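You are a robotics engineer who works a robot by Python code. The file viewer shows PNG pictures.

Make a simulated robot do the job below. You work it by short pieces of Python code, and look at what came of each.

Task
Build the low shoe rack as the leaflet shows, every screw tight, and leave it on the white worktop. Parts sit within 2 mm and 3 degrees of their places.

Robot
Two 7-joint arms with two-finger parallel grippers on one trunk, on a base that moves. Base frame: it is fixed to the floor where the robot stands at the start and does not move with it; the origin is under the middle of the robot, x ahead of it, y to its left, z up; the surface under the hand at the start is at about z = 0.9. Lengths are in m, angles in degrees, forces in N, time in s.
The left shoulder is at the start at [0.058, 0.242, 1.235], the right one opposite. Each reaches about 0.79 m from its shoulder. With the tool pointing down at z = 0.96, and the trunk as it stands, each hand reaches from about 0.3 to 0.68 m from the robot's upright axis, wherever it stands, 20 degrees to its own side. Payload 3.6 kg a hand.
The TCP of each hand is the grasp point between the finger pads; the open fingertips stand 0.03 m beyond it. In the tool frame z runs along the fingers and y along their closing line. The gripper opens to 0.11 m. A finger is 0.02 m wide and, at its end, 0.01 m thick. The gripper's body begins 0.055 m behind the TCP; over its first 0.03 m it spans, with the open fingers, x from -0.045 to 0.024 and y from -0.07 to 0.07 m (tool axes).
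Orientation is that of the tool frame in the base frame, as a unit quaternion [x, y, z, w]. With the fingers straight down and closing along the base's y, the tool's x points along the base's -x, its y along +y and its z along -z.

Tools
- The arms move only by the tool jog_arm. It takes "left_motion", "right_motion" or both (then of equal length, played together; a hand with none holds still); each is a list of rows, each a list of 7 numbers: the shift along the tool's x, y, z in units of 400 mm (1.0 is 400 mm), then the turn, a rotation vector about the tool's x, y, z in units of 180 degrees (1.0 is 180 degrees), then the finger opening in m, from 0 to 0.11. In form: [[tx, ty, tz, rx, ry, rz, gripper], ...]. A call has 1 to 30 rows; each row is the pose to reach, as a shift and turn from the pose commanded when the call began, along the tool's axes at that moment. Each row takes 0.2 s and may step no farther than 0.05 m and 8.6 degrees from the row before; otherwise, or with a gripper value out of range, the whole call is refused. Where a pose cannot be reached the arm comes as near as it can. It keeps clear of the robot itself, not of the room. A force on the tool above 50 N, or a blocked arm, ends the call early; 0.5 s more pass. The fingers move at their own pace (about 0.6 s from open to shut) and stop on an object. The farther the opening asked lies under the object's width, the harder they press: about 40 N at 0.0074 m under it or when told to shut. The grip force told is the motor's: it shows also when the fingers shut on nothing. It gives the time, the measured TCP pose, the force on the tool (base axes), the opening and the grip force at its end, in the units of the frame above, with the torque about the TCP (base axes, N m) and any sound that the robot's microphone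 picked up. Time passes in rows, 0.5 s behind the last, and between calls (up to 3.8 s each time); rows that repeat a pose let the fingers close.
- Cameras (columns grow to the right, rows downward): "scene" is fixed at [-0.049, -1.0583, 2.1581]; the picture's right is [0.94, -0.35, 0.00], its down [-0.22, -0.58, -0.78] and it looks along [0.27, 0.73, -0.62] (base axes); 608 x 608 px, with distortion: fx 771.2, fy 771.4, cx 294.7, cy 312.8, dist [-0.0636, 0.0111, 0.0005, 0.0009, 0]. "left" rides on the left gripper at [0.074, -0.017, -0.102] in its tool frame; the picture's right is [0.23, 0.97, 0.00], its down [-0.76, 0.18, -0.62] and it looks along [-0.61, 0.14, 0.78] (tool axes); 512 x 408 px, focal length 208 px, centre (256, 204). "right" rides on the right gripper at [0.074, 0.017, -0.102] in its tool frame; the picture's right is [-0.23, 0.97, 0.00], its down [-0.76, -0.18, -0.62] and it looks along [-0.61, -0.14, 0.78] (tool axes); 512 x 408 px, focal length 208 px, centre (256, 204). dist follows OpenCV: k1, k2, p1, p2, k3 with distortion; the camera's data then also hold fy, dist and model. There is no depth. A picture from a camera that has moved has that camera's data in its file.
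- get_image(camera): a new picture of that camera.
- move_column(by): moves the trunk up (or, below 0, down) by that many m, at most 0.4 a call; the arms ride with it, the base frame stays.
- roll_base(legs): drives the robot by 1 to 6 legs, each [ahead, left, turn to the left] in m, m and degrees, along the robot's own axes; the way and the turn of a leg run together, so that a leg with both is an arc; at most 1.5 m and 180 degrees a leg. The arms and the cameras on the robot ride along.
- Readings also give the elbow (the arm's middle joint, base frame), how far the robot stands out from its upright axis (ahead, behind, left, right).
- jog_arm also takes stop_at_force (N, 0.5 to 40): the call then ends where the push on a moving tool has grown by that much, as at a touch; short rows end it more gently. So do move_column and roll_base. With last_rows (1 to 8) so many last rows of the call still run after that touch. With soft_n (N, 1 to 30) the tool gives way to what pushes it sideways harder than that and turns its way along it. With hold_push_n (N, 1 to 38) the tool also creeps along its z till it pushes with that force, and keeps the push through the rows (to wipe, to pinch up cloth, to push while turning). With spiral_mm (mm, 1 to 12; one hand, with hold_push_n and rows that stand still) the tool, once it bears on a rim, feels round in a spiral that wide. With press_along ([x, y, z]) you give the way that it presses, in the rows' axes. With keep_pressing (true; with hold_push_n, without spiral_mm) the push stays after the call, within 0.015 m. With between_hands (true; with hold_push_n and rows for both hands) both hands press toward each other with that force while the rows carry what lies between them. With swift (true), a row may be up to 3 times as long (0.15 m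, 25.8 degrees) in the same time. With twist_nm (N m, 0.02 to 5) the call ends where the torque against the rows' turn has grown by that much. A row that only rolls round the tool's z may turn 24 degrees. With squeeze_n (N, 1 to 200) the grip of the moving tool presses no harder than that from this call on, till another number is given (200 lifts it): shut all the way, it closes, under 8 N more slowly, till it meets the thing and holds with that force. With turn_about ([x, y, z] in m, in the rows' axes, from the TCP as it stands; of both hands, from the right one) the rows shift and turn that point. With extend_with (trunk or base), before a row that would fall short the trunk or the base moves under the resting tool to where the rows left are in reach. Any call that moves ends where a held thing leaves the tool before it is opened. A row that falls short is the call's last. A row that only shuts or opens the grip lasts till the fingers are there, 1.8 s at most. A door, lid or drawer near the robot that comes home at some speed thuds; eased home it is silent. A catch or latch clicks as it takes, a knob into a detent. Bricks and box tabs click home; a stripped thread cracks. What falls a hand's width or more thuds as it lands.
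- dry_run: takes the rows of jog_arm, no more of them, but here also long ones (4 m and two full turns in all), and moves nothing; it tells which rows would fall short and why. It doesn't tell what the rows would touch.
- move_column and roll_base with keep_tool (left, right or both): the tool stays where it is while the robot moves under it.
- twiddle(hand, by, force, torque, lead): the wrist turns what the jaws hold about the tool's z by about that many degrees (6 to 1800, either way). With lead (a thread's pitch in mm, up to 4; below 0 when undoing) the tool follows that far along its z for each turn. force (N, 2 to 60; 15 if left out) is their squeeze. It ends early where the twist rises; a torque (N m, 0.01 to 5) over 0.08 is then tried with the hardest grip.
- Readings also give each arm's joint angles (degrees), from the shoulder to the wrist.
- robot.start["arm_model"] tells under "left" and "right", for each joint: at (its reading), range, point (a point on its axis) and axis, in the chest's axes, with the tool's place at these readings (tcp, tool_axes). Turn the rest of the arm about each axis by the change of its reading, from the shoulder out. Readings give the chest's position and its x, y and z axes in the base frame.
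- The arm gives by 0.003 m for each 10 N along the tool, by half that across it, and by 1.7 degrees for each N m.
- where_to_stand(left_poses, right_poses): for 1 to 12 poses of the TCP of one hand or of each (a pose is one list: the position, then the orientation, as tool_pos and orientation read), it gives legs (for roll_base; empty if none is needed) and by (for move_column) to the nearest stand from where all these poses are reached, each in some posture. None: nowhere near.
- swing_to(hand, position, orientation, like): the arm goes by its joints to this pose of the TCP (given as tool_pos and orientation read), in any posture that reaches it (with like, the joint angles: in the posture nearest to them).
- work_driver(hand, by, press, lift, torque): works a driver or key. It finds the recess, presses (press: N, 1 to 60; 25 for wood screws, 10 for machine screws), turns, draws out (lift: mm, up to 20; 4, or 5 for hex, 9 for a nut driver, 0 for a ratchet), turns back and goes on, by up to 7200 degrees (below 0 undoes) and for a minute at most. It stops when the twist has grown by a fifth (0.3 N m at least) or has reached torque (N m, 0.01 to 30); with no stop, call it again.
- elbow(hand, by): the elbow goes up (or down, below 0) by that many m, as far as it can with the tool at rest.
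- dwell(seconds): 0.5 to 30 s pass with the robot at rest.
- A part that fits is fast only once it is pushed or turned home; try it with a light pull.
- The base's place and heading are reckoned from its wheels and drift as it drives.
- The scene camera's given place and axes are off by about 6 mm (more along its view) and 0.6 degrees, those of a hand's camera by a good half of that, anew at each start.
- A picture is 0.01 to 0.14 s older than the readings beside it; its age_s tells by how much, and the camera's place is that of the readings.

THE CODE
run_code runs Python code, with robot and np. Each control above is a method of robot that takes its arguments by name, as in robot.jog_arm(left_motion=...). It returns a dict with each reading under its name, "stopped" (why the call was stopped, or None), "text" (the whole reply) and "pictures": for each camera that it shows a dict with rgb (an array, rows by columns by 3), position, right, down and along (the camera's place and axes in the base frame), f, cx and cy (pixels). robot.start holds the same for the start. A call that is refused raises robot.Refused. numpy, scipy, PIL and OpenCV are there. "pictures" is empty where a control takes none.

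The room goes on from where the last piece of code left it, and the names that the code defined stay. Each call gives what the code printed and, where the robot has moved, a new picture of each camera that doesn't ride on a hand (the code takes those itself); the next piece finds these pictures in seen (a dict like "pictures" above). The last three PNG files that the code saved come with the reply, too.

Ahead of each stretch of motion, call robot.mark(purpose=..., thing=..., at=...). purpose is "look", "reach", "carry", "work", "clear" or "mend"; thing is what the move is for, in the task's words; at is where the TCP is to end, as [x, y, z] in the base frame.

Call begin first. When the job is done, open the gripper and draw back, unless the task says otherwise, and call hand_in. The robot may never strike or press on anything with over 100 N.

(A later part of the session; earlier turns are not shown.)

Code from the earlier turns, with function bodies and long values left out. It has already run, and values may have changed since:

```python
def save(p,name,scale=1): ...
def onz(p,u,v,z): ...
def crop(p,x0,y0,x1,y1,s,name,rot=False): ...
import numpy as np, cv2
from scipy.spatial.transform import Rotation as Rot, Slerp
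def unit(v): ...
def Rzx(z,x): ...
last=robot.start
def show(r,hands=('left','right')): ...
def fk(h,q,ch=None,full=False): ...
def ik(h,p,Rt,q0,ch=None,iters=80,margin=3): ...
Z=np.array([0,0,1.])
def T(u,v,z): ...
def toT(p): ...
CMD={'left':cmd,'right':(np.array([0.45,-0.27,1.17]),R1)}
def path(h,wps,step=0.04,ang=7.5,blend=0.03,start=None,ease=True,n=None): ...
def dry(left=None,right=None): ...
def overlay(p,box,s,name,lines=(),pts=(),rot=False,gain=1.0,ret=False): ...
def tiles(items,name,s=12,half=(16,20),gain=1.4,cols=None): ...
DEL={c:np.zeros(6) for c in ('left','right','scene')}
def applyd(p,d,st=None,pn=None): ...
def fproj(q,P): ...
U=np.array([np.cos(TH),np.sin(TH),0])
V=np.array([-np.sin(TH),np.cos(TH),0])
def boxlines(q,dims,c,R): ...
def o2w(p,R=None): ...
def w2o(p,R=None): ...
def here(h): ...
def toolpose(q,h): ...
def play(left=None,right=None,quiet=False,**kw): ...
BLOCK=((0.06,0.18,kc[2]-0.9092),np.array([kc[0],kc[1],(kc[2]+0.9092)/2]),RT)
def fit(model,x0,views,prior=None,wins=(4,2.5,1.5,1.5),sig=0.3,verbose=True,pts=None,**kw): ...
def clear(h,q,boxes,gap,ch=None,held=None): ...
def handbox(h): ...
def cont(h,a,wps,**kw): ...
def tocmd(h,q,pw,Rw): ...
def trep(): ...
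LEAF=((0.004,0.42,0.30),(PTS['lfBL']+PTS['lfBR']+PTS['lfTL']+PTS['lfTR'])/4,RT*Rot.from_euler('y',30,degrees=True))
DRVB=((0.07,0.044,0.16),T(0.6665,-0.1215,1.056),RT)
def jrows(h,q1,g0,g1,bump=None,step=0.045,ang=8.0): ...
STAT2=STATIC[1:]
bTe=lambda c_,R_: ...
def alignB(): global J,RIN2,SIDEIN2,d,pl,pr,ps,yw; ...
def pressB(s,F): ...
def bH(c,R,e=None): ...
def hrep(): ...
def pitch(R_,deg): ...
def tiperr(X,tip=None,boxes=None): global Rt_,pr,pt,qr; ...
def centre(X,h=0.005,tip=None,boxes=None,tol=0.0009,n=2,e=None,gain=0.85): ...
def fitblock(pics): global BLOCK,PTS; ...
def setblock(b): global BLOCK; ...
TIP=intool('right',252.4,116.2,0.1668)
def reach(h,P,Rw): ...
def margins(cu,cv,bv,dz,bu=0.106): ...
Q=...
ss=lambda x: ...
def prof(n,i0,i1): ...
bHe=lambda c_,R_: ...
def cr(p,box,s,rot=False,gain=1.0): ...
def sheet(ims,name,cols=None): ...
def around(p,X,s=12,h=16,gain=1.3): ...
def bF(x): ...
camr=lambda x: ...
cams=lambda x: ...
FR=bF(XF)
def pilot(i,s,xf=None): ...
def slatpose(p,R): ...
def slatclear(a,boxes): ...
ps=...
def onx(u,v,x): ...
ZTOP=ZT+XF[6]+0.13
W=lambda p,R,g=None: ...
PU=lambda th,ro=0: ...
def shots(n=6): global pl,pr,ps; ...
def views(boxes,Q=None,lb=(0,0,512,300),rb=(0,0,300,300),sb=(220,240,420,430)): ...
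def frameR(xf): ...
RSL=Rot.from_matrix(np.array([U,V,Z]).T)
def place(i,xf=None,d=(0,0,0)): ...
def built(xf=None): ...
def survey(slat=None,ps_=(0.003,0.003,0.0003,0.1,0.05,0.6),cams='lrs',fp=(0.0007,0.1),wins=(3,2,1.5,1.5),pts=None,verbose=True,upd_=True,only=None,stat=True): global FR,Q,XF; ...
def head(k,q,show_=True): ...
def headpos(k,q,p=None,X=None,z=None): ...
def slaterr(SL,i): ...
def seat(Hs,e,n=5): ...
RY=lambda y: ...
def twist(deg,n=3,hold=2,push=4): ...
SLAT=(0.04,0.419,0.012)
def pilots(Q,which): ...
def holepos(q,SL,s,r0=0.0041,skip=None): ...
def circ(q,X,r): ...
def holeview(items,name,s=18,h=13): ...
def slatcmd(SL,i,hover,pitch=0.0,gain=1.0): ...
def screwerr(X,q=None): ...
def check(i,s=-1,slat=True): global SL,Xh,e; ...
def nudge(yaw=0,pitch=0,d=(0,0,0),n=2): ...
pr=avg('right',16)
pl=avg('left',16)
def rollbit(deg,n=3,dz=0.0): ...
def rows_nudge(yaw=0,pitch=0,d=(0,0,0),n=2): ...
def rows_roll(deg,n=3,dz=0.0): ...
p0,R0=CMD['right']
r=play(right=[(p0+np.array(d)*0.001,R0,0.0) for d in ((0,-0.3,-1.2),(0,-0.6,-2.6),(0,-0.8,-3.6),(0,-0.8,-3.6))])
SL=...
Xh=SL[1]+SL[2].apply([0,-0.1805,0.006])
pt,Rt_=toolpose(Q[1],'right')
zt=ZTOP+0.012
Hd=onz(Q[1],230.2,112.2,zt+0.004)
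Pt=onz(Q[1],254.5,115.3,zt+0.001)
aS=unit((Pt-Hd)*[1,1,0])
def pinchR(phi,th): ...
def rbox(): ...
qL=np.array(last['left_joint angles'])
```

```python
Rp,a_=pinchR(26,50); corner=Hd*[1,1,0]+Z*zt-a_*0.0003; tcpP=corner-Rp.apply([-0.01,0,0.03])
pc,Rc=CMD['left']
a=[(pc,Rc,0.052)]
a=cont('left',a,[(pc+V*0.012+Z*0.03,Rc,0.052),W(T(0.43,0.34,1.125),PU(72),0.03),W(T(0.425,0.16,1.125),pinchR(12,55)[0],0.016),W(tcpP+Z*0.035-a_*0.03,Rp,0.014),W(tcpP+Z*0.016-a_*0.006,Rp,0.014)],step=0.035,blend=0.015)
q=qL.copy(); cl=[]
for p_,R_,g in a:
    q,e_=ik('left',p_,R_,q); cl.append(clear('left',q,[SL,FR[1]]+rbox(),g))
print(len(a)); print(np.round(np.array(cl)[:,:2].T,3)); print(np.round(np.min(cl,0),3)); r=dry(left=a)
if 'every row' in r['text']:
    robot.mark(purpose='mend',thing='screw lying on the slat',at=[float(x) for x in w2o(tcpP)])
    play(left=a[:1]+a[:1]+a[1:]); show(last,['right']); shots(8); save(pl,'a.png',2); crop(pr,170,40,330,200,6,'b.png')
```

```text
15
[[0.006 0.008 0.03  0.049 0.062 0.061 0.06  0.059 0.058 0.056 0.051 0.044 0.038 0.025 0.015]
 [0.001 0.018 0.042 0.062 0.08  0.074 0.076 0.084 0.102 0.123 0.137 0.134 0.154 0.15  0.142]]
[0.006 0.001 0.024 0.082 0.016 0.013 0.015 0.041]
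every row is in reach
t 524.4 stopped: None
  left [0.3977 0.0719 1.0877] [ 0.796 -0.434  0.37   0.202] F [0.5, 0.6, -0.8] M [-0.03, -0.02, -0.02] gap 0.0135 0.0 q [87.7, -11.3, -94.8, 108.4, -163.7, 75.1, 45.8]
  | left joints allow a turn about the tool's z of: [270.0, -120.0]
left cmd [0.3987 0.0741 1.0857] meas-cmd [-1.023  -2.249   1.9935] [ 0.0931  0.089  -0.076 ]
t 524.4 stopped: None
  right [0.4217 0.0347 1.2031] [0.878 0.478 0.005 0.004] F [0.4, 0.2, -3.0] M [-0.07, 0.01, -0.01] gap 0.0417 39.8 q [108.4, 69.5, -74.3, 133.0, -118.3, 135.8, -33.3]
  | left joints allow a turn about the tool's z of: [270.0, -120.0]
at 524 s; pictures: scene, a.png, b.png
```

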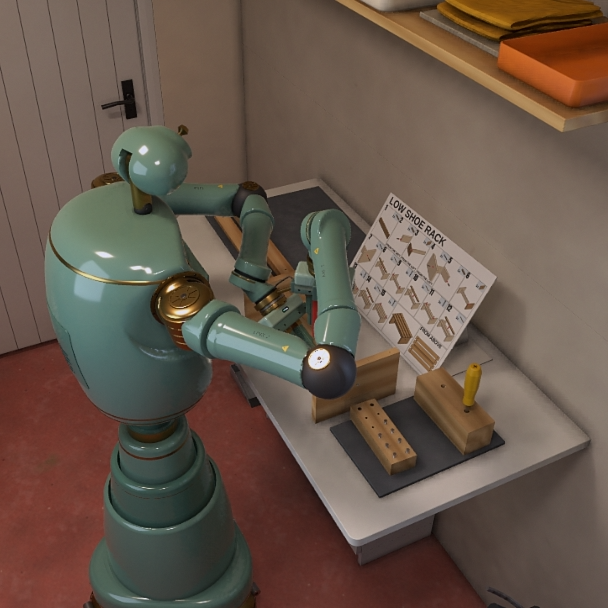

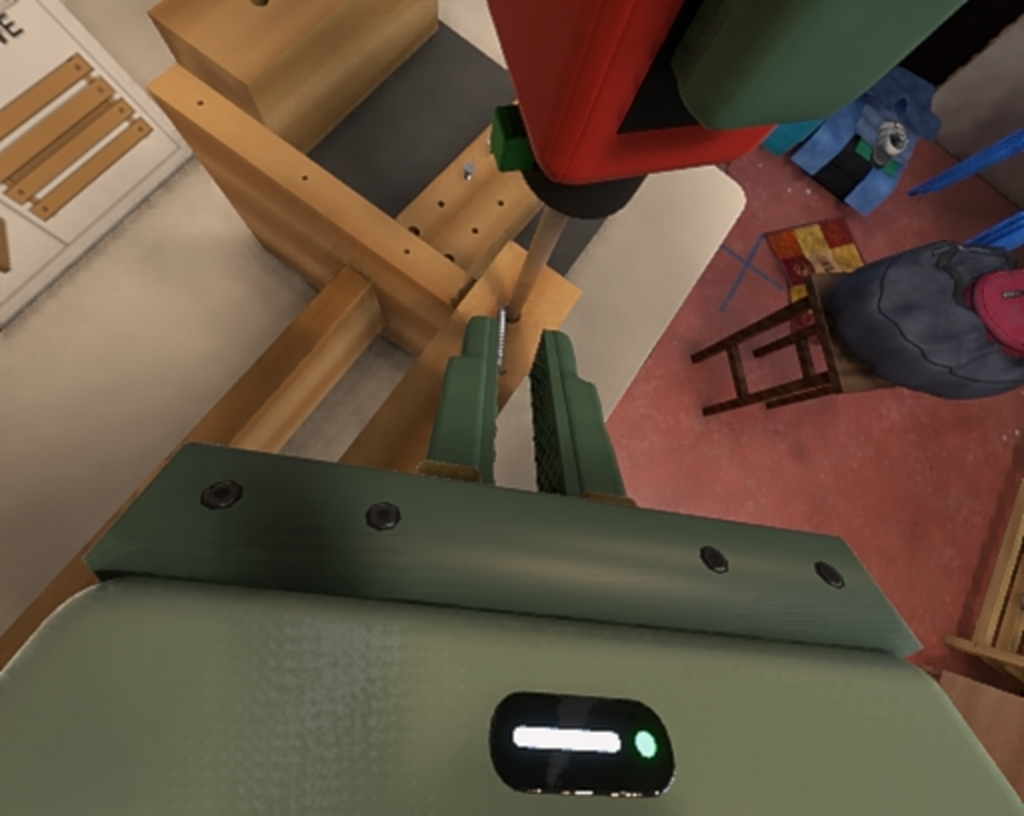

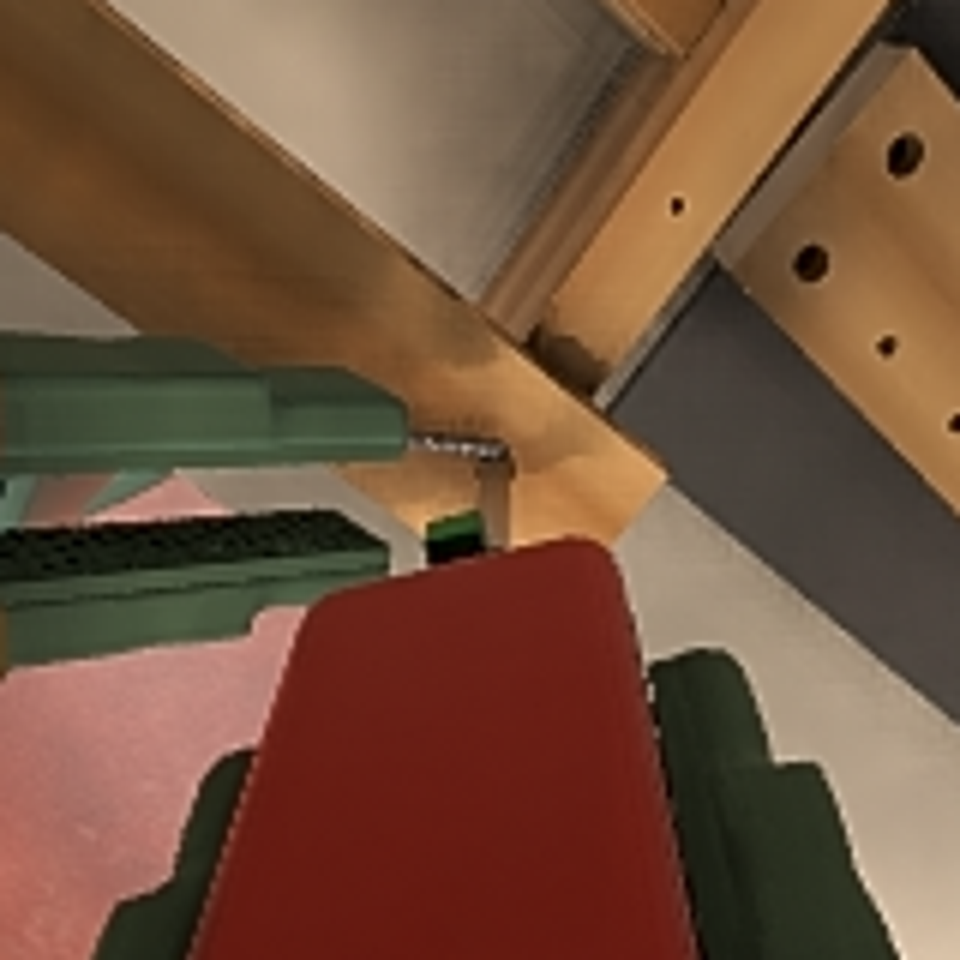

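```python
SL=survey(SL,ps_=(0.001,0.001,0.001,0.2,0.2,0.3),fp=(0.001,0.2),only=dict(r=list(range(len(FR)+2)),l=[0,1,3,4,5]),verbose=True); slaterr(SL,0)
pt,Rt_=toolpose(Q[0],'left'); print('corner - head',Rp.inv().apply(pt+Rt_.apply([-0.01,0,0.03])-Hd)*1000,toT(pt+Rt_.apply([-0.01,0,0.03])-corner)*1000,np.degrees(toT((Rt_*Rp.inv()).as_rotvec())))
n_=np.cross(Z,aS); P_=np.array([Hd,Hd+n_*0.004,Hd-n_*0.004,Pt])
F_=np.array([pt+Rt_.apply([x,y*0.0135/2,0.03]) for x in (-0.01,0.01) for y in (-1,1)])
sheet([overlay(Q[0],(228,146,288,200),14,None,pts=np.vstack([fproj(Q[0],P_),fproj(Q[0],F_)]),gain=1.4,ret=True),overlay(Q[1],(210,90,270,144),14,None,pts=np.vstack([fproj(Q[1],P_),fproj(Q[1],F_)]),gain=1.3,ret=True)],'a.png')
```

```text
view 0 box 0 e1:9:-0.08 e5:9:+0.01 e7:28:+0.13
  view 0 box 1 e1:13:+0.31 e5:25:-0.38 e6:35:+0.39 e7:26:-0.37 e10:2:+1.22
  view 0 box 3 e2:31:-0.14 e3:1:-0.98 e6:4:+0.07 e9:14:-0.03 e10:42:-0.03 e11:42:-0.27
  view 0 box 4 e4:20:+0.05 e5:24:+0.39 e7:28:-0.07
  view 0 box 5 e4:40:-0.73 e5:2:-0.03 e8:1:-0.76 e9:1:+0.82 e11:2:+0.18
  view 1 box 0 e1:5:+0.07 e5:27:+0.00 e6:15:-0.02 e10:3:-0.08
  view 1 box 1 e1:15:+0.67 e5:19:-0.13 e6:11:+0.26 e7:9:+0.27 e10:4:+0.53
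  view 1 box 3 e9:16:-0.15 e10:29:+0.04 e11:26:-0.01
  view 1 box 4 e1:14:+0.03 e2:6:+1.00 e3:15:-0.18 e5:45:+0.02 e7:45:-0.13 e9:9:-0.08 e11:9:-0.30
  view 2 box 0 e4:6:+0.31 e7:5:+0.53
  view 2 box 1 e3:2:-0.23 e7:11:+0.38 e11:4:+0.84
  view 2 box 2 e3:16:+0.01 e10:9:+0.33 e11:12:+0.23
  view 2 box 3 e0:32:+0.27 e1:22:-0.11 e3:18:-0.28 e5:2:-0.60 e6:4:-0.26 e8:35:+0.02 e10:28:-0.05 e11:26:-0.07
  view 2 box 4 e0:13:+0.52 e1:15:+0.09 e3:15:-0.11 e4:44:-0.12 e5:39:+0.20 e7:45:+0.02 e8:9:-0.17 e9:9:+0.14 e10:9:+0.09
  view 2 box 5 e0:2:+0.27 e4:42:-0.24 e5:22:+0.87 e7:38:+0.53 e8:8:-0.02 e9:6:+0.13 e10:3:-0.75
 frame [-0.16 -0.01] 0.053  slat [-1.43  0.32  0.21] [-0.04 -0.01  0.37] sd [0.33 0.35 0.62]  pn [[-1.6, 0.9, 0.8], [1.1, -1.5, 1.1], [-1.0, -0.8, 1.2]]
 left hole [-2.48  0.84  0.07]  right hole [0.04 0.85 0.91]  rot [-0.13 -0.01  0.4 ]
corner - head [  8.8874   2.5927 -12.4531] [-3.8764  2.0335 18.8128] [0.032  0.0544 0.0544]
at 524 s; pictures: a.png
```

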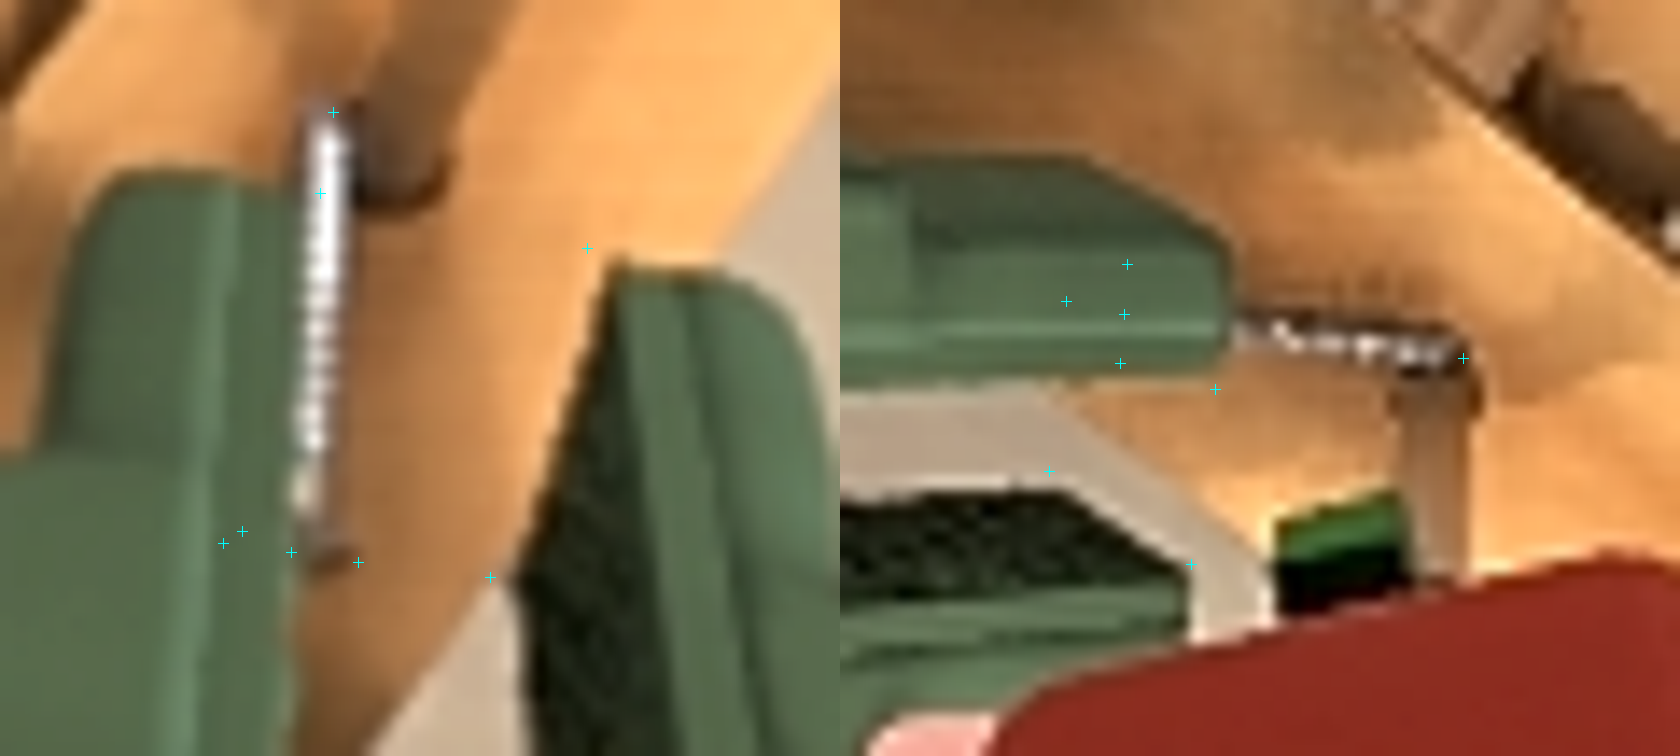

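```python
Rp,a_=pinchR(24.5,49.5); corner=Hd*[1,1,0]+Z*zt-a_*0.0003; tcpP=corner-Rp.apply([-0.01,0,0.03])
pe,Re=tocmd('left',Q[0],tcpP,Rp)
a=path('left',[(pe+Z*0.009,Re,0.013),(pe+Z*0.0035,Re,0.013)],step=0.005,blend=0.002); r=dry(left=a+[(pe-Z*0.003,Re,0.013)])
if 'every row' in r['text']:
    play(left=a); shots(8)
    SL=survey(SL,ps_=(0.001,0.001,0.001,0.2,0.2,0.3),fp=(0.0005,0.1),only=dict(r=list(range(len(FR)+2)),l=[0,1,3,4,5]),verbose=False)
    pt,Rt_=toolpose(Q[0],'left'); print('corner err',toT(pt+Rt_.apply([-0.01,0,0.03])-corner)*1000,np.degrees(toT((Rt_*Rp.inv()).as_rotvec())))
    F_=np.array([pt+Rt_.apply([x,y*0.013/2,0.03]) for x in (-0.01,0.01) for y in (-1,1)])
    sheet([overlay(Q[0],(228,136,288,200),12,None,pts=np.vstack([fproj(Q[0],P_),fproj(Q[0],F_)]),gain=1.5,ret=True),overlay(Q[1],(210,85,270,149),12,None,pts=np.vstack([fproj(Q[1],P_),fproj(Q[1],F_)]),gain=1.3,ret=True)],'a.png')
```

```text
every row is in reach
t 525.9 stopped: None
  left [0.402  0.071  1.0707] [ 0.79  -0.444  0.368  0.207] F [0.2, -0.5, 2.7] M [-0.07, 0.03, -0.03] gap 0.0135 0.1 q [85.2, -10.4, -96.3, 107.0, -164.1, 71.6, 44.6]
  | left joints allow a turn about the tool's z of: [270.0, -130.0]
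  | heard: click
left cmd [0.4033 0.0726 1.0705] meas-cmd [-1.3145 -1.6344  0.1728] [-0.3787 -0.1694  0.0088]
 frame [0.06 0.28] 0.032  slat [ 1.49 -1.6   1.08] [-0.15 -0.    0.03] sd [0.4  0.43 0.66]  pn [[-0.6, -0.2, -0.3], [0.7, -0.8, 1.6], [-0.9, -0.4, 1.2]]
corner err [0.4438 2.6019 1.2888] [-0.431  -0.1054  0.0554]
at 527 s; pictures: scene, a.png
```

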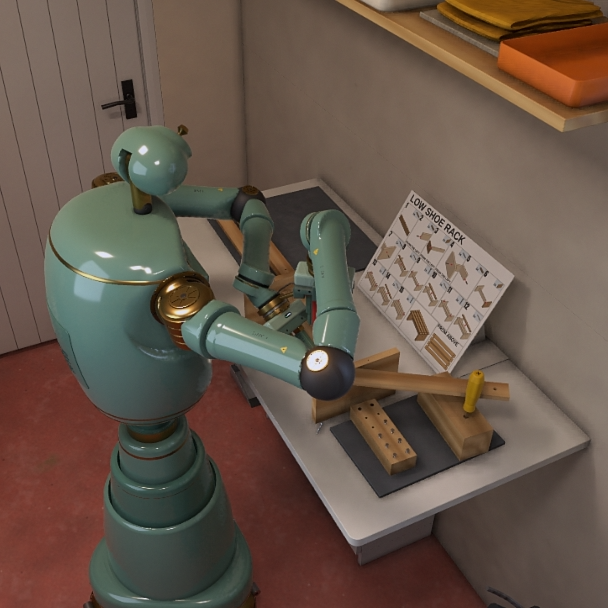

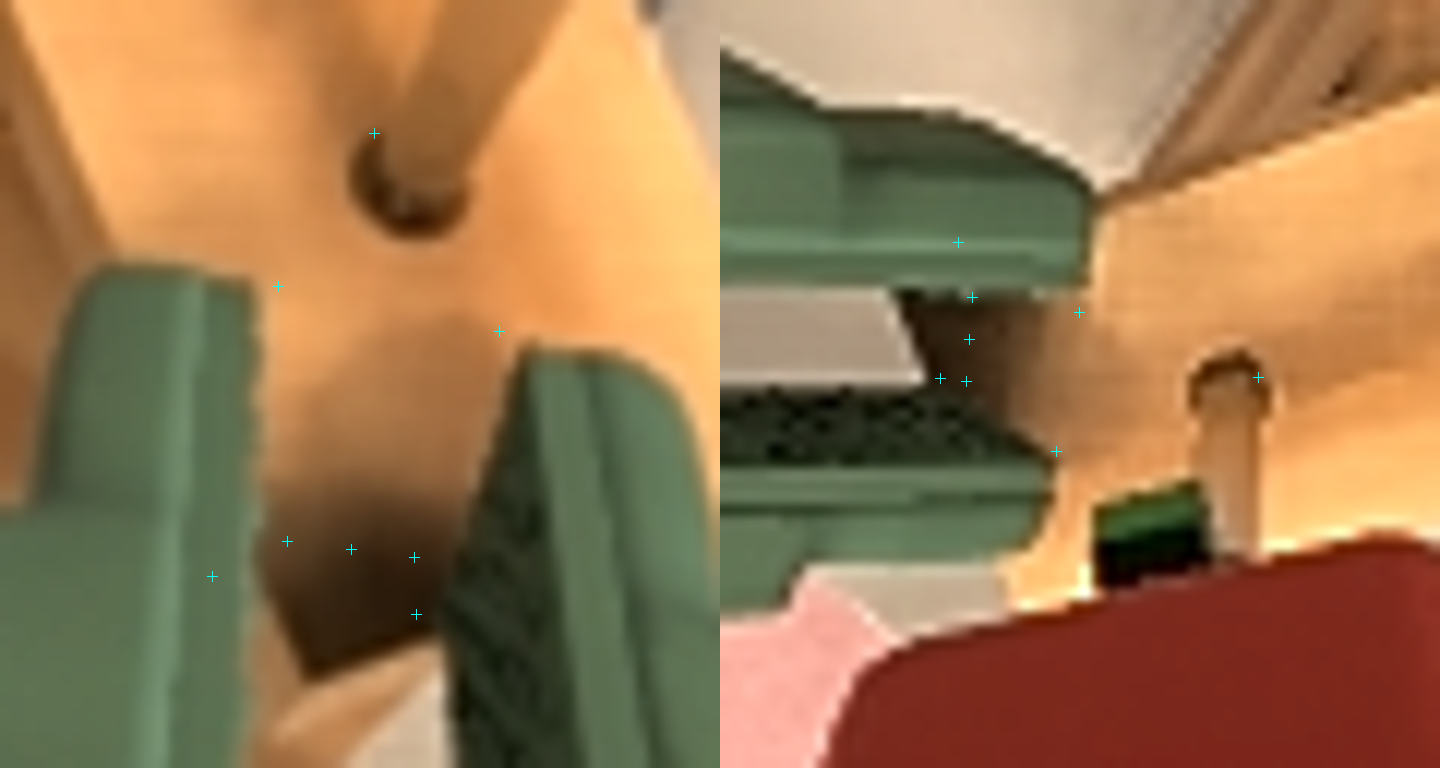

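```python
print(last['text']); 
shots(8); crop(ps,280,160,540,500,4,'a.png'); save(pl,'b.png',2); save(pr,'c.png',2)
```

```text
time: 525.9
left_tool_pos: [0.402, 0.071, 1.0707]
left_orientation: [0.79, -0.444, 0.368, 0.207]
left_wrist_force: [0.2, -0.5, 2.7]
left_moment: [-0.07, 0.03, -0.03]
left_finger_gap: 0.0135
left_finger_force: 0.1
left_joint angles: [85.2, -10.4, -96.3, 107.0, -164.1, 71.6, 44.6]
left_elbow: [0.3983, 0.4755, 1.2029]
right_tool_pos: [0.4217, 0.0346, 1.2042]
right_orientation: [0.878, 0.479, 0.005, 0.004]
right_wrist_force: [0.4, -0.7, -1.4]
right_moment: [-0.05, 0.01, 0.03]
right_finger_gap: 0.0417
right_finger_force: 39.9
right_joint angles: [108.5, 69.3, -74.4, 132.8, -118.4, 135.9, -33.5]
right_elbow: [0.3193, -0.2216, 1.3026]
left joints allow a turn about the tool's z of: [270.0, -130.0]
trunk travel left (down, up): [-0.376, 0.387]
robot x, y, heading: [0.075, 0.274, 7.3]
stands out: [0.418, 0.287, 0.304, 0.591]
chest position: [0.1075, 0.2797, 1.2614]
chest axes: [[0.9878, 0.1283, -0.0887], [-0.1288, 0.9917, 0.0003], [0.088, 0.0111, 0.9961]]
heard: click
at 527 s; pictures: a.png, b.png, c.png
```

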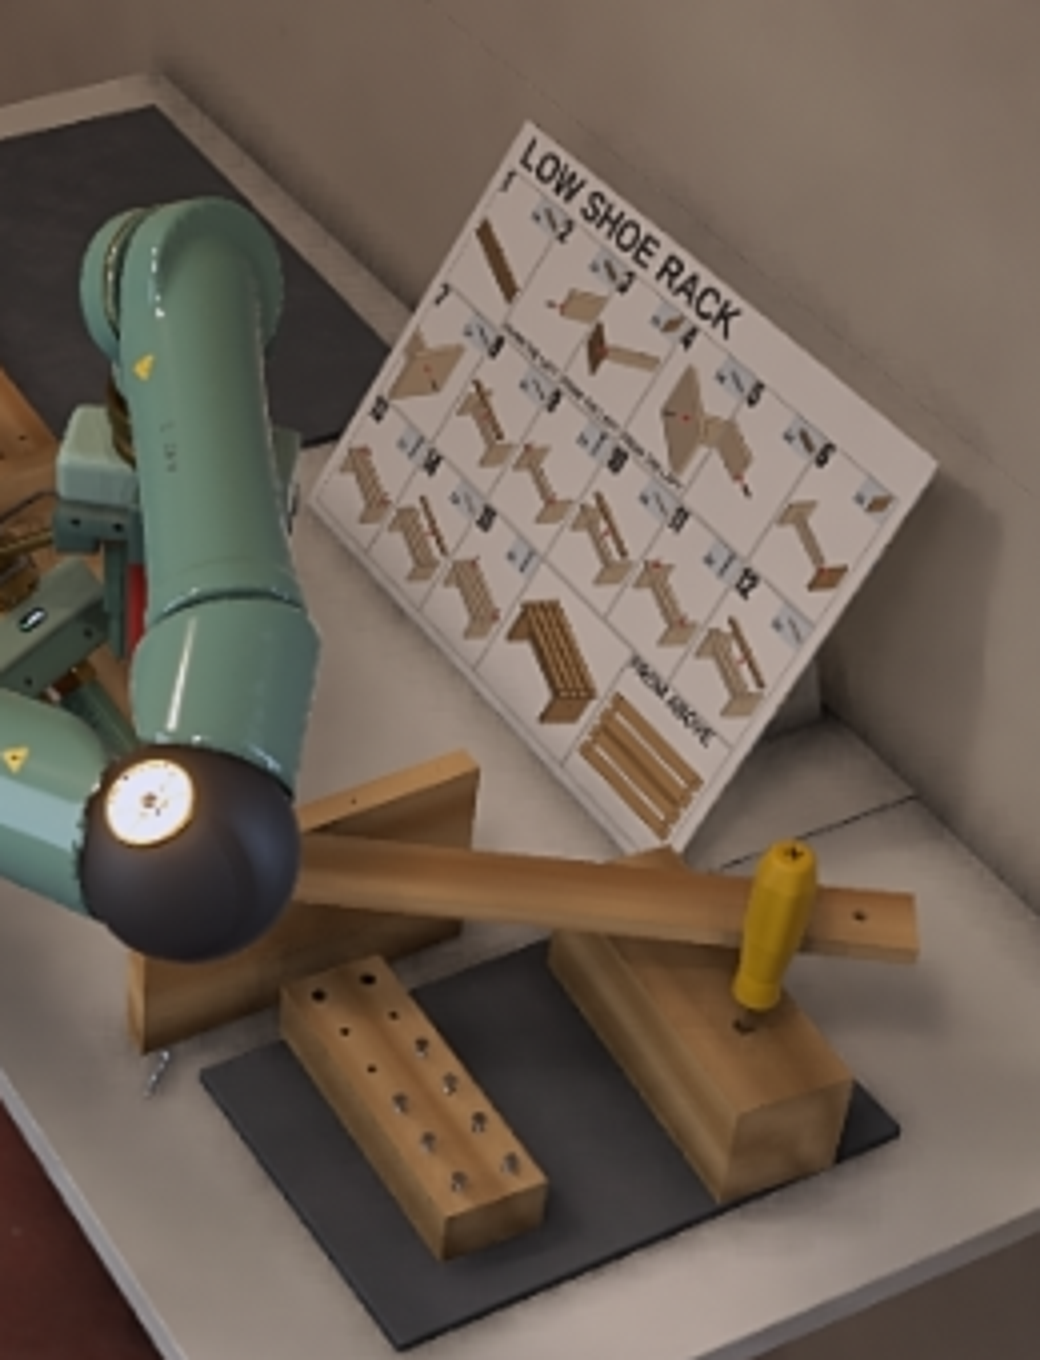

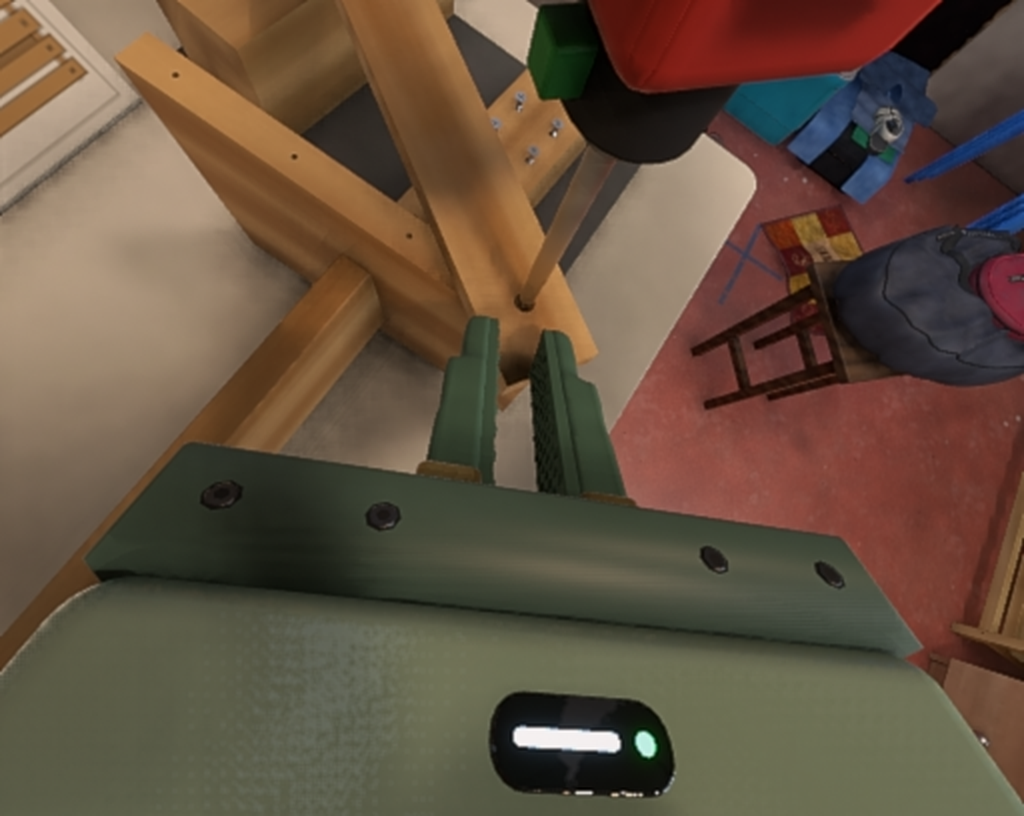

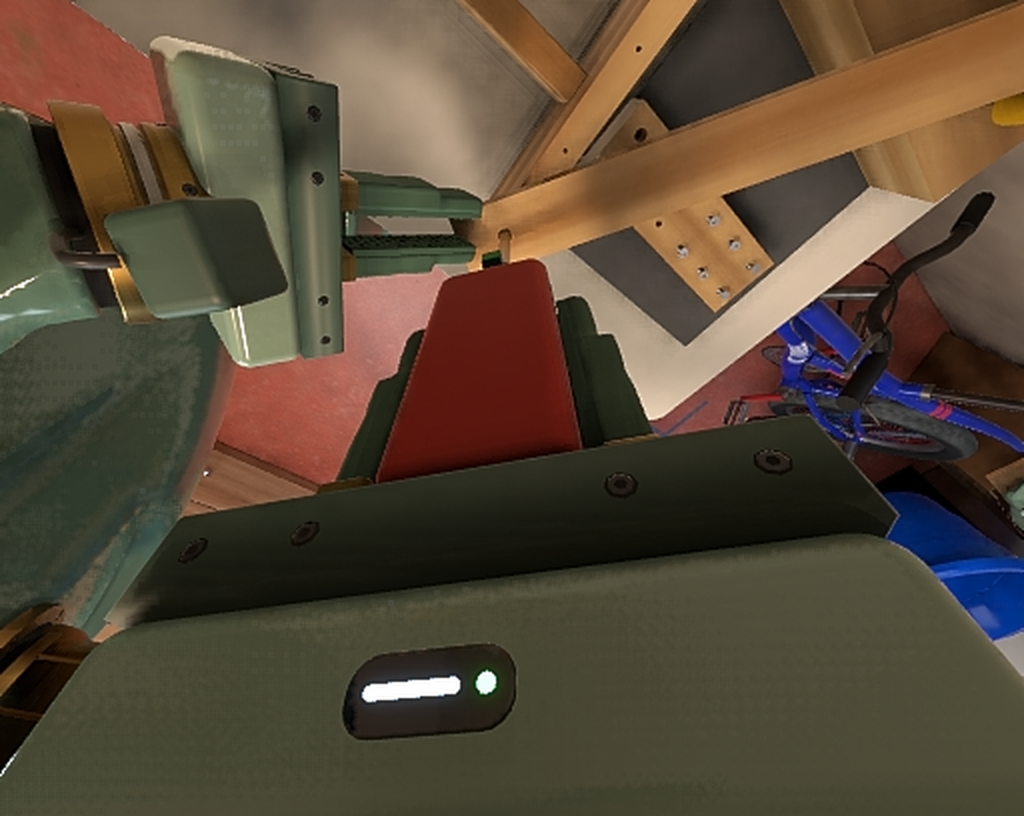

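```python
Xb=pilot(0,-1)+Z*0.012
qs=applyd(ps,DEL['scene'],None,np.r_[RSL.apply([-0.0011,-0.0007,0.0013]),0,0,0])
Hf=onz(qs,280+860/4,160+915/4,zt); d_=unit((Hf-Xb)*[1,1,0]); print(toT(Hf),np.linalg.norm(Hf-Xb),toT(d_))
ang=np.arctan2(d_@np.cross(Z,V),d_@V); Rs=Rot.from_rotvec([0,0,ang])*RSL
SL=(SLAT,Xb+d_*0.1805-Z*0.006,Rs)
SL=survey(SL,ps_=(0.004,0.004,0.004,2,2,2),fp=(0.001,0.2),only=dict(r=list(range(len(FR)+3)),l=[0,1,3,4,5]),verbose=True,wins=(6,4,3,2,1.5))
print('holes',toT(SL[1]+SL[2].apply([0,-0.1805,0.006])),toT(SL[1]+SL[2].apply([0,0.1805,0.006])),'normal',np.degrees(toT(SL[2].apply([0,0,1]))[:2]),'dir',toT(SL[2].apply([0,1,0])))
pt,Rt_=toolpose(Q[1],'right'); print('bit tip',toT(pt+Rt_.apply(TIP)))
pt,Rt_=toolpose(Q[0],'left'); print('corners',[np.round(toT(pt+Rt_.apply([-0.01,y,0.03])),4) for y in (-0.017,-0.007,0.007,0.017)])
overlay(Q[2],(280,160,540,500),4,'a.png',lines=sum([boxlines(Q[2],*b) for b in [SL,LEAF,STAT2[3],BLOCK,FR[2]]],[]))
overlay(Q[1],(200,0,512,220),4,'b.png',lines=sum([boxlines(Q[1],*b) for b in [SL,STAT2[3],BLOCK,FR[2]]],[]))
overlay(Q[0],(0,0,340,240),4,'c.png',lines=sum([boxlines(Q[0],*b) for b in [SL,LEAF,STAT2[3],FR[2]]],[]))
```

```text
[ 0.7134 -0.2245  1.0428] 0.35846880662688946 [ 0.8178 -0.5755  0.    ]
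  view 0 box 0 e0:1:+0.59 e4:36:+0.06 e5:37:-0.33 e7:38:-0.01 e8:2:-0.43 e10:3:+0.07
  view 0 box 1 e1:13:+0.32 e5:24:-0.34 e6:45:+0.31 e7:25:-0.64 e10:2:+1.17
  view 0 box 3 e2:31:-0.11 e3:20:+0.00 e6:4:-0.09 e9:20:-0.05 e10:34:-0.00 e11:39:-0.25
  view 0 box 4 e4:19:+0.05 e5:16:+0.52 e7:17:-0.06 e8:2:+0.49
  view 0 box 5 e3:5:+0.71 e4:13:+0.43 e5:5:+0.42 e9:1:-0.09 e11:2:+0.39
  view 1 box 0 e1:2:+0.31 e4:52:+0.08 e7:63:+0.00
  view 1 box 1 e1:15:+0.15 e5:20:-0.11 e6:8:+0.40 e7:17:+0.26 e10:4:+0.54
  view 1 box 3 e9:21:-0.04 e10:22:+0.03 e11:23:-0.11
  view 1 box 4 e1:15:-0.04 e2:8:+0.02 e3:11:-0.09 e5:30:+0.18 e7:28:-0.03 e9:1:+0.13 e11:9:-0.04
  view 1 box 5 e1:1:+0.37 e4:9:+0.25 e5:1:+1.24 e8:1:+0.71
  view 2 box 0 e1:2:-0.45 e3:10:-0.07 e5:73:-0.03 e6:78:+0.04 e7:55:+0.07 e11:3:+0.02
  view 2 box 1 e3:4:-0.75 e5:4:-0.85 e7:12:+0.15 e11:4:-0.01
  view 2 box 2 e3:15:+0.00 e10:10:+0.01 e11:8:+0.18
  view 2 box 3 e0:18:+0.31 e1:20:-0.15 e3:15:-0.23 e5:2:-0.81 e6:4:+0.30 e8:35:+0.15 e10:29:-0.01 e11:27:-0.04
  view 2 box 4 e0:12:+0.60 e1:15:+0.21 e3:15:+0.01 e4:44:-0.20 e5:37:+0.09 e7:45:-0.06 e8:9:-0.12 e9:9:+0.10 e10:9:+0.10
  view 2 box 5 e1:1:+0.85 e3:7:-0.75 e4:26:+0.14 e5:5:-0.49 e7:8:-0.06 e8:13:-0.14 e9:9:-0.27 e10:5:-0.43
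 frame [0.07 0.06] -0.011  slat [ 1.99  4.21 -2.92] [1.42 0.4  0.8 ] sd [0.21 0.21 0.34]  pn [[-0.3, -0.1, -0.4], [0.5, -0.7, 1.9], [-0.8, -0.4, 1.3]]
holes [ 0.4208 -0.0162  1.0434] [ 0.7189 -0.2198  1.0363] normal [ 0.4079 -1.4215] dir [ 0.8257 -0.5638 -0.0199]
bit tip [ 0.4213 -0.0157  1.0384]
corners [array([0.4263, 0.0182, 1.044 ]), array([0.4172, 0.014 , 1.044 ]), array([0.4044, 0.0082, 1.044 ]), array([0.3953, 0.004 , 1.044 ])]
at 527 s; pictures: a.png, b.png, c.png
```

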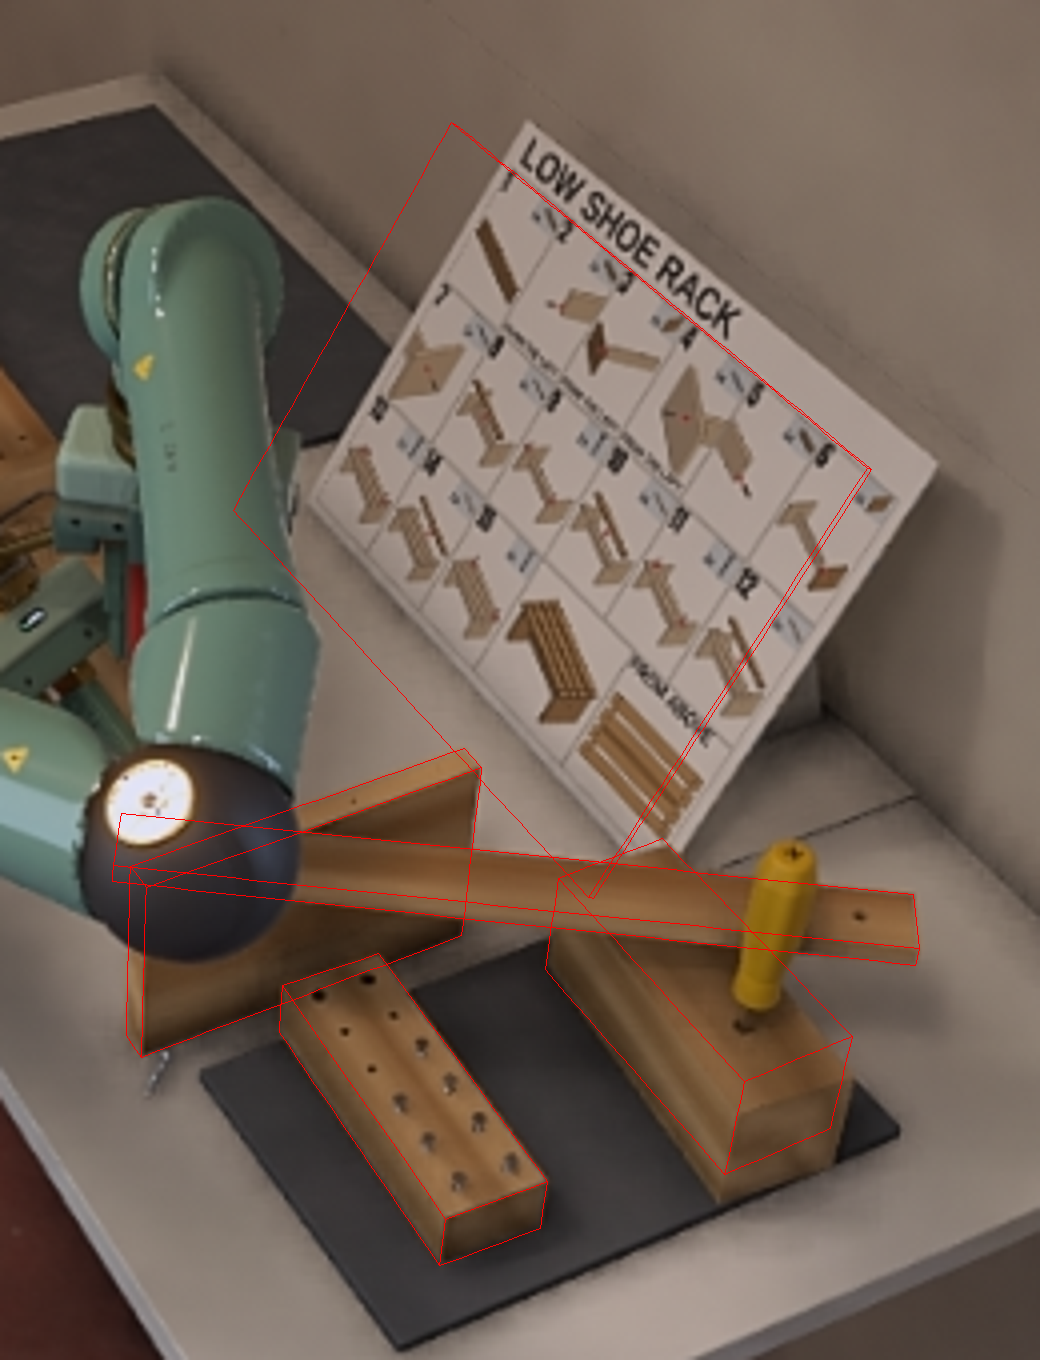

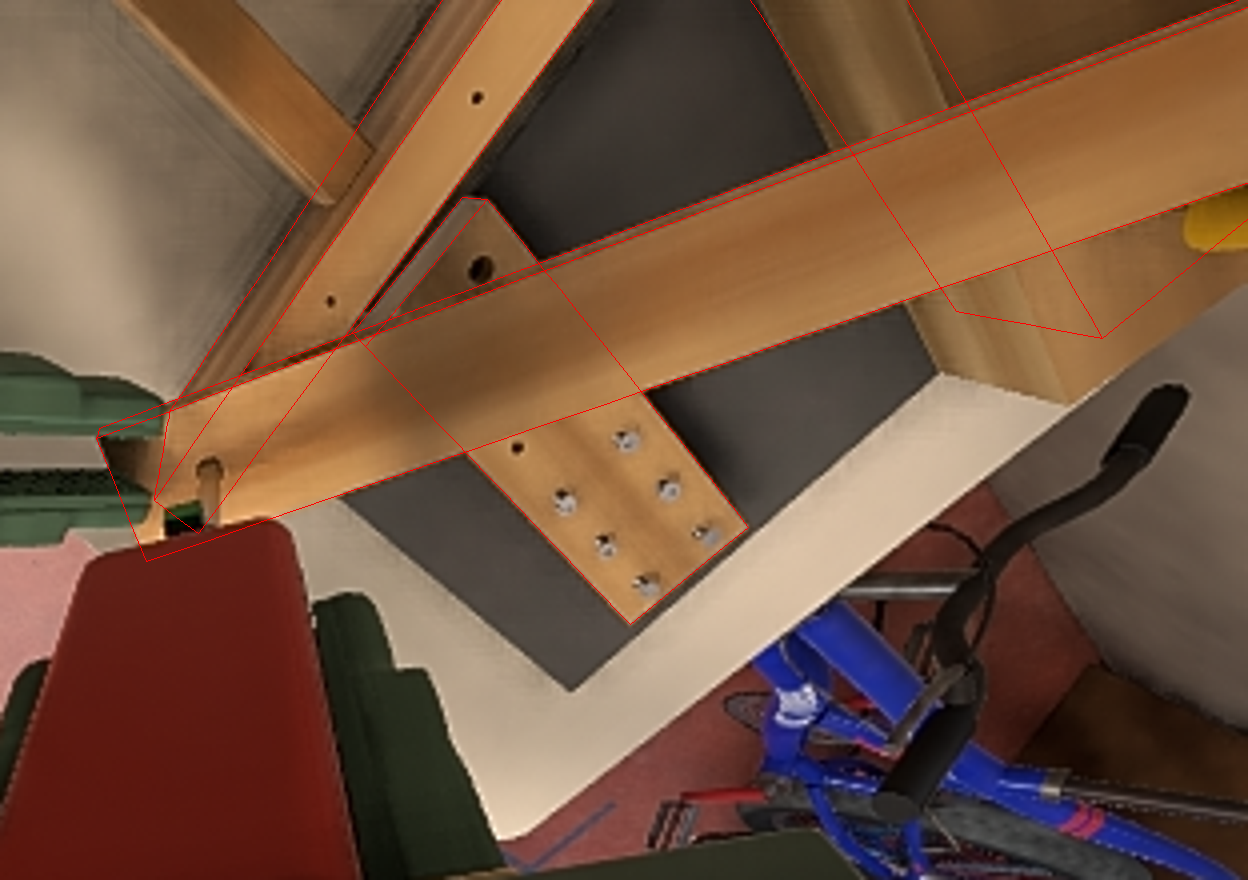

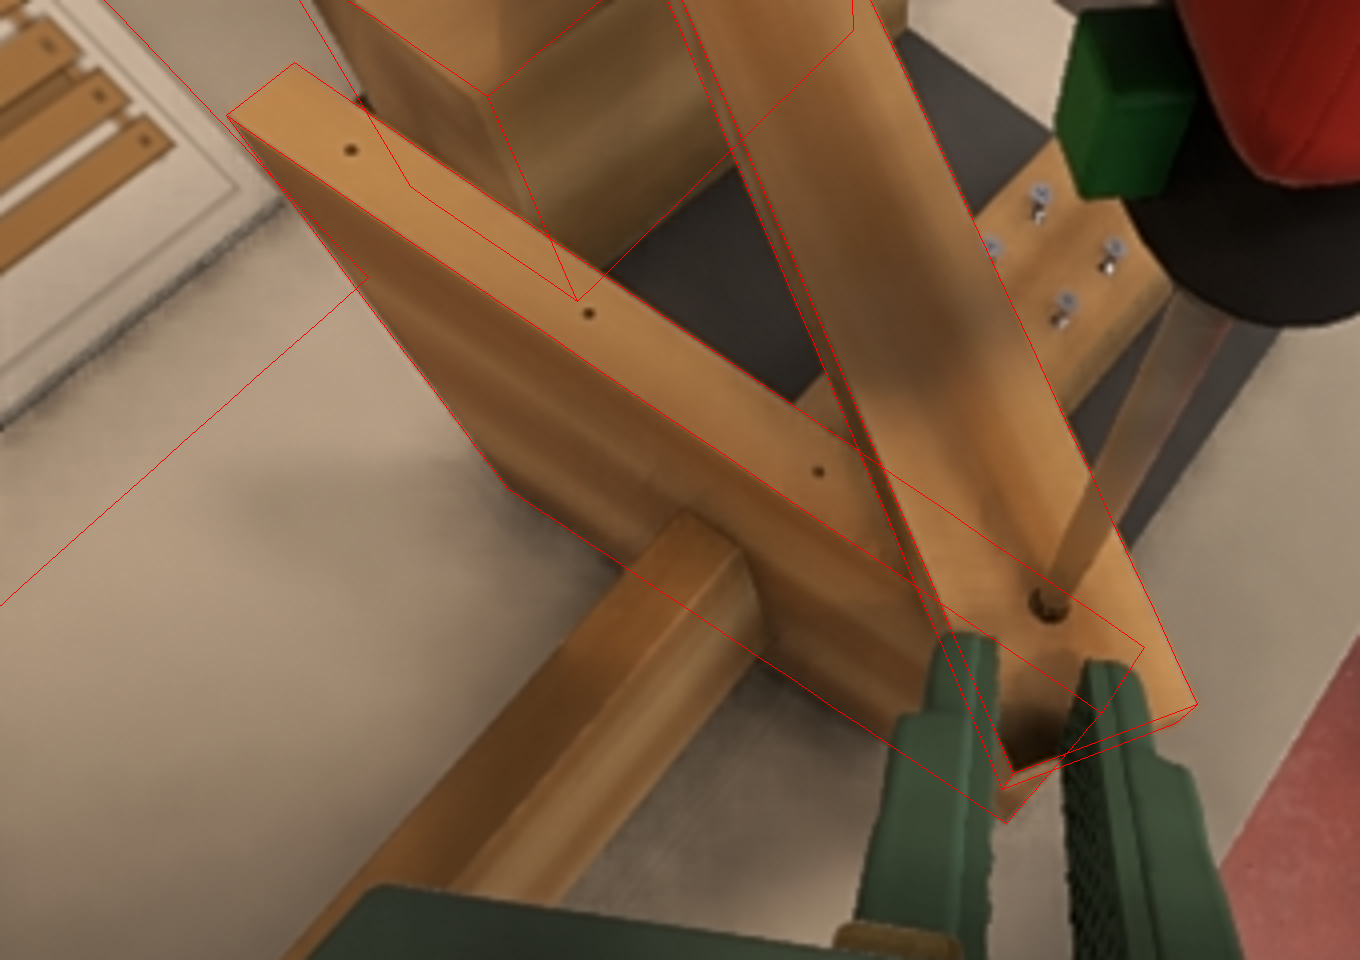

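```python
STAND0=STAT2[3]; LEAF0=LEAF
def fitplanar(b,views_,x0,wins=(10,6,3,2,1.5)):
    f=lambda x:[(b[0],b[1]+RSL.apply([x[0],x[1],0]),Rot.from_rotvec([0,0,x[2]])*b[2])]+[SL,FR[2]]
    x,sd=fit(f,np.array(x0,float),[(p_,q_,[0]) for p_,q_ in views_],wins=wins); print(' moved',np.round(x[:2]*1000,1),'yaw %.1f'%np.degrees(x[2])); return f(x)[0]
LEAF=fitplanar(LEAF0,[(ps,Q[2])],[0.042,-0.008,0]); STAT2[3]=fitplanar(STAND0,[(ps,Q[2]),(pr,Q[1]),(pl,Q[0])],[-0.002,-0.012,-0.04])
overlay(Q[2],(280,160,540,500),3,'a.png',lines=sum([boxlines(Q[2],*b) for b in [LEAF,STAT2[3]]],[]))
print(DRVB)
pt,Rt_=toolpose(Q[0],'left'); C0=pt+Rt_.apply([-0.01,0,0.03]); Bt=SL[1]+SL[2].apply([0,-0.1805,0.006])
qL=np.array(last['left_joint angles'])
for phi,th in ((10,64),(0,64),(5,62)):
    R1,a1=pinchR(phi,th); C1=(Bt-a1*0.003)*[1,1,0]+Z*C0[2]; rows=[]; q=qL.copy(); cl=[]
    for t in np.linspace(0,1,9)[1:]:
        Rw,_=pinchR(24.5+(phi-24.5)*t,49.5+(th-49.5)*t); pw=C0+(C1-C0)*t-Rw.apply([-0.01,0,0.03]); rows.append((*tocmd('left',Q[0],pw,Rw),0.0145))
        q,e_=ik('left',*w2o(pw,Rw),q,margin=0); cl.append(clear('left',q,rbox()+[FR[0],FR[2]],0.0145))
    print(phi,th,np.round(q).astype(int),np.round(np.min(cl,0),3)); dry(left=rows)
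```

```text
view 0 box 0 e3:3:-0.14 e4:98:-0.57 e9:74:+0.05
 moved [ 43.8 -17.9] yaw -0.3
  view 0 box 0 e0:10:-0.75 e1:17:-0.09 e3:1:-0.48 e4:42:-0.02 e5:7:+0.27 e7:22:+0.32 e8:17:-0.01 e9:3:+0.17 e10:16:+0.11
  view 1 box 0 e1:12:+0.31 e4:23:+0.01 e5:23:+0.67 e8:18:-0.09
  view 2 box 0 e2:3:-0.58 e4:20:-0.41 e5:5:+1.07 e8:1:+0.07 e11:2:+0.06
 moved [ -7.3 -20.1] yaw -5.9
((0.07, 0.044, 0.16), array([ 0.6762, -0.0417,  1.056 ]), Rotation.from_matrix(array([[ 0.993 , -0.1184,  0.    ],
                            [ 0.1184,  0.993 ,  0.    ],
                            [ 0.    ,  0.    ,  1.    ]])))
10 64 [  75   -4  -94  103 -163   44   35] [0.04  0.091 0.017 0.015 0.001 0.044 0.065 0.013]
every row is in reach
0 64 [  82   -3  -98   98 -140   27   25] [0.04  0.09  0.018 0.015 0.002 0.045 0.061 0.013]
every row is in reach
5 62 [  80   -4  -96  100 -150   37   30] [0.04  0.09  0.017 0.013 0.002 0.044 0.065 0.013]
every row is in reach
at 527 s; pictures: scene, a.png
```

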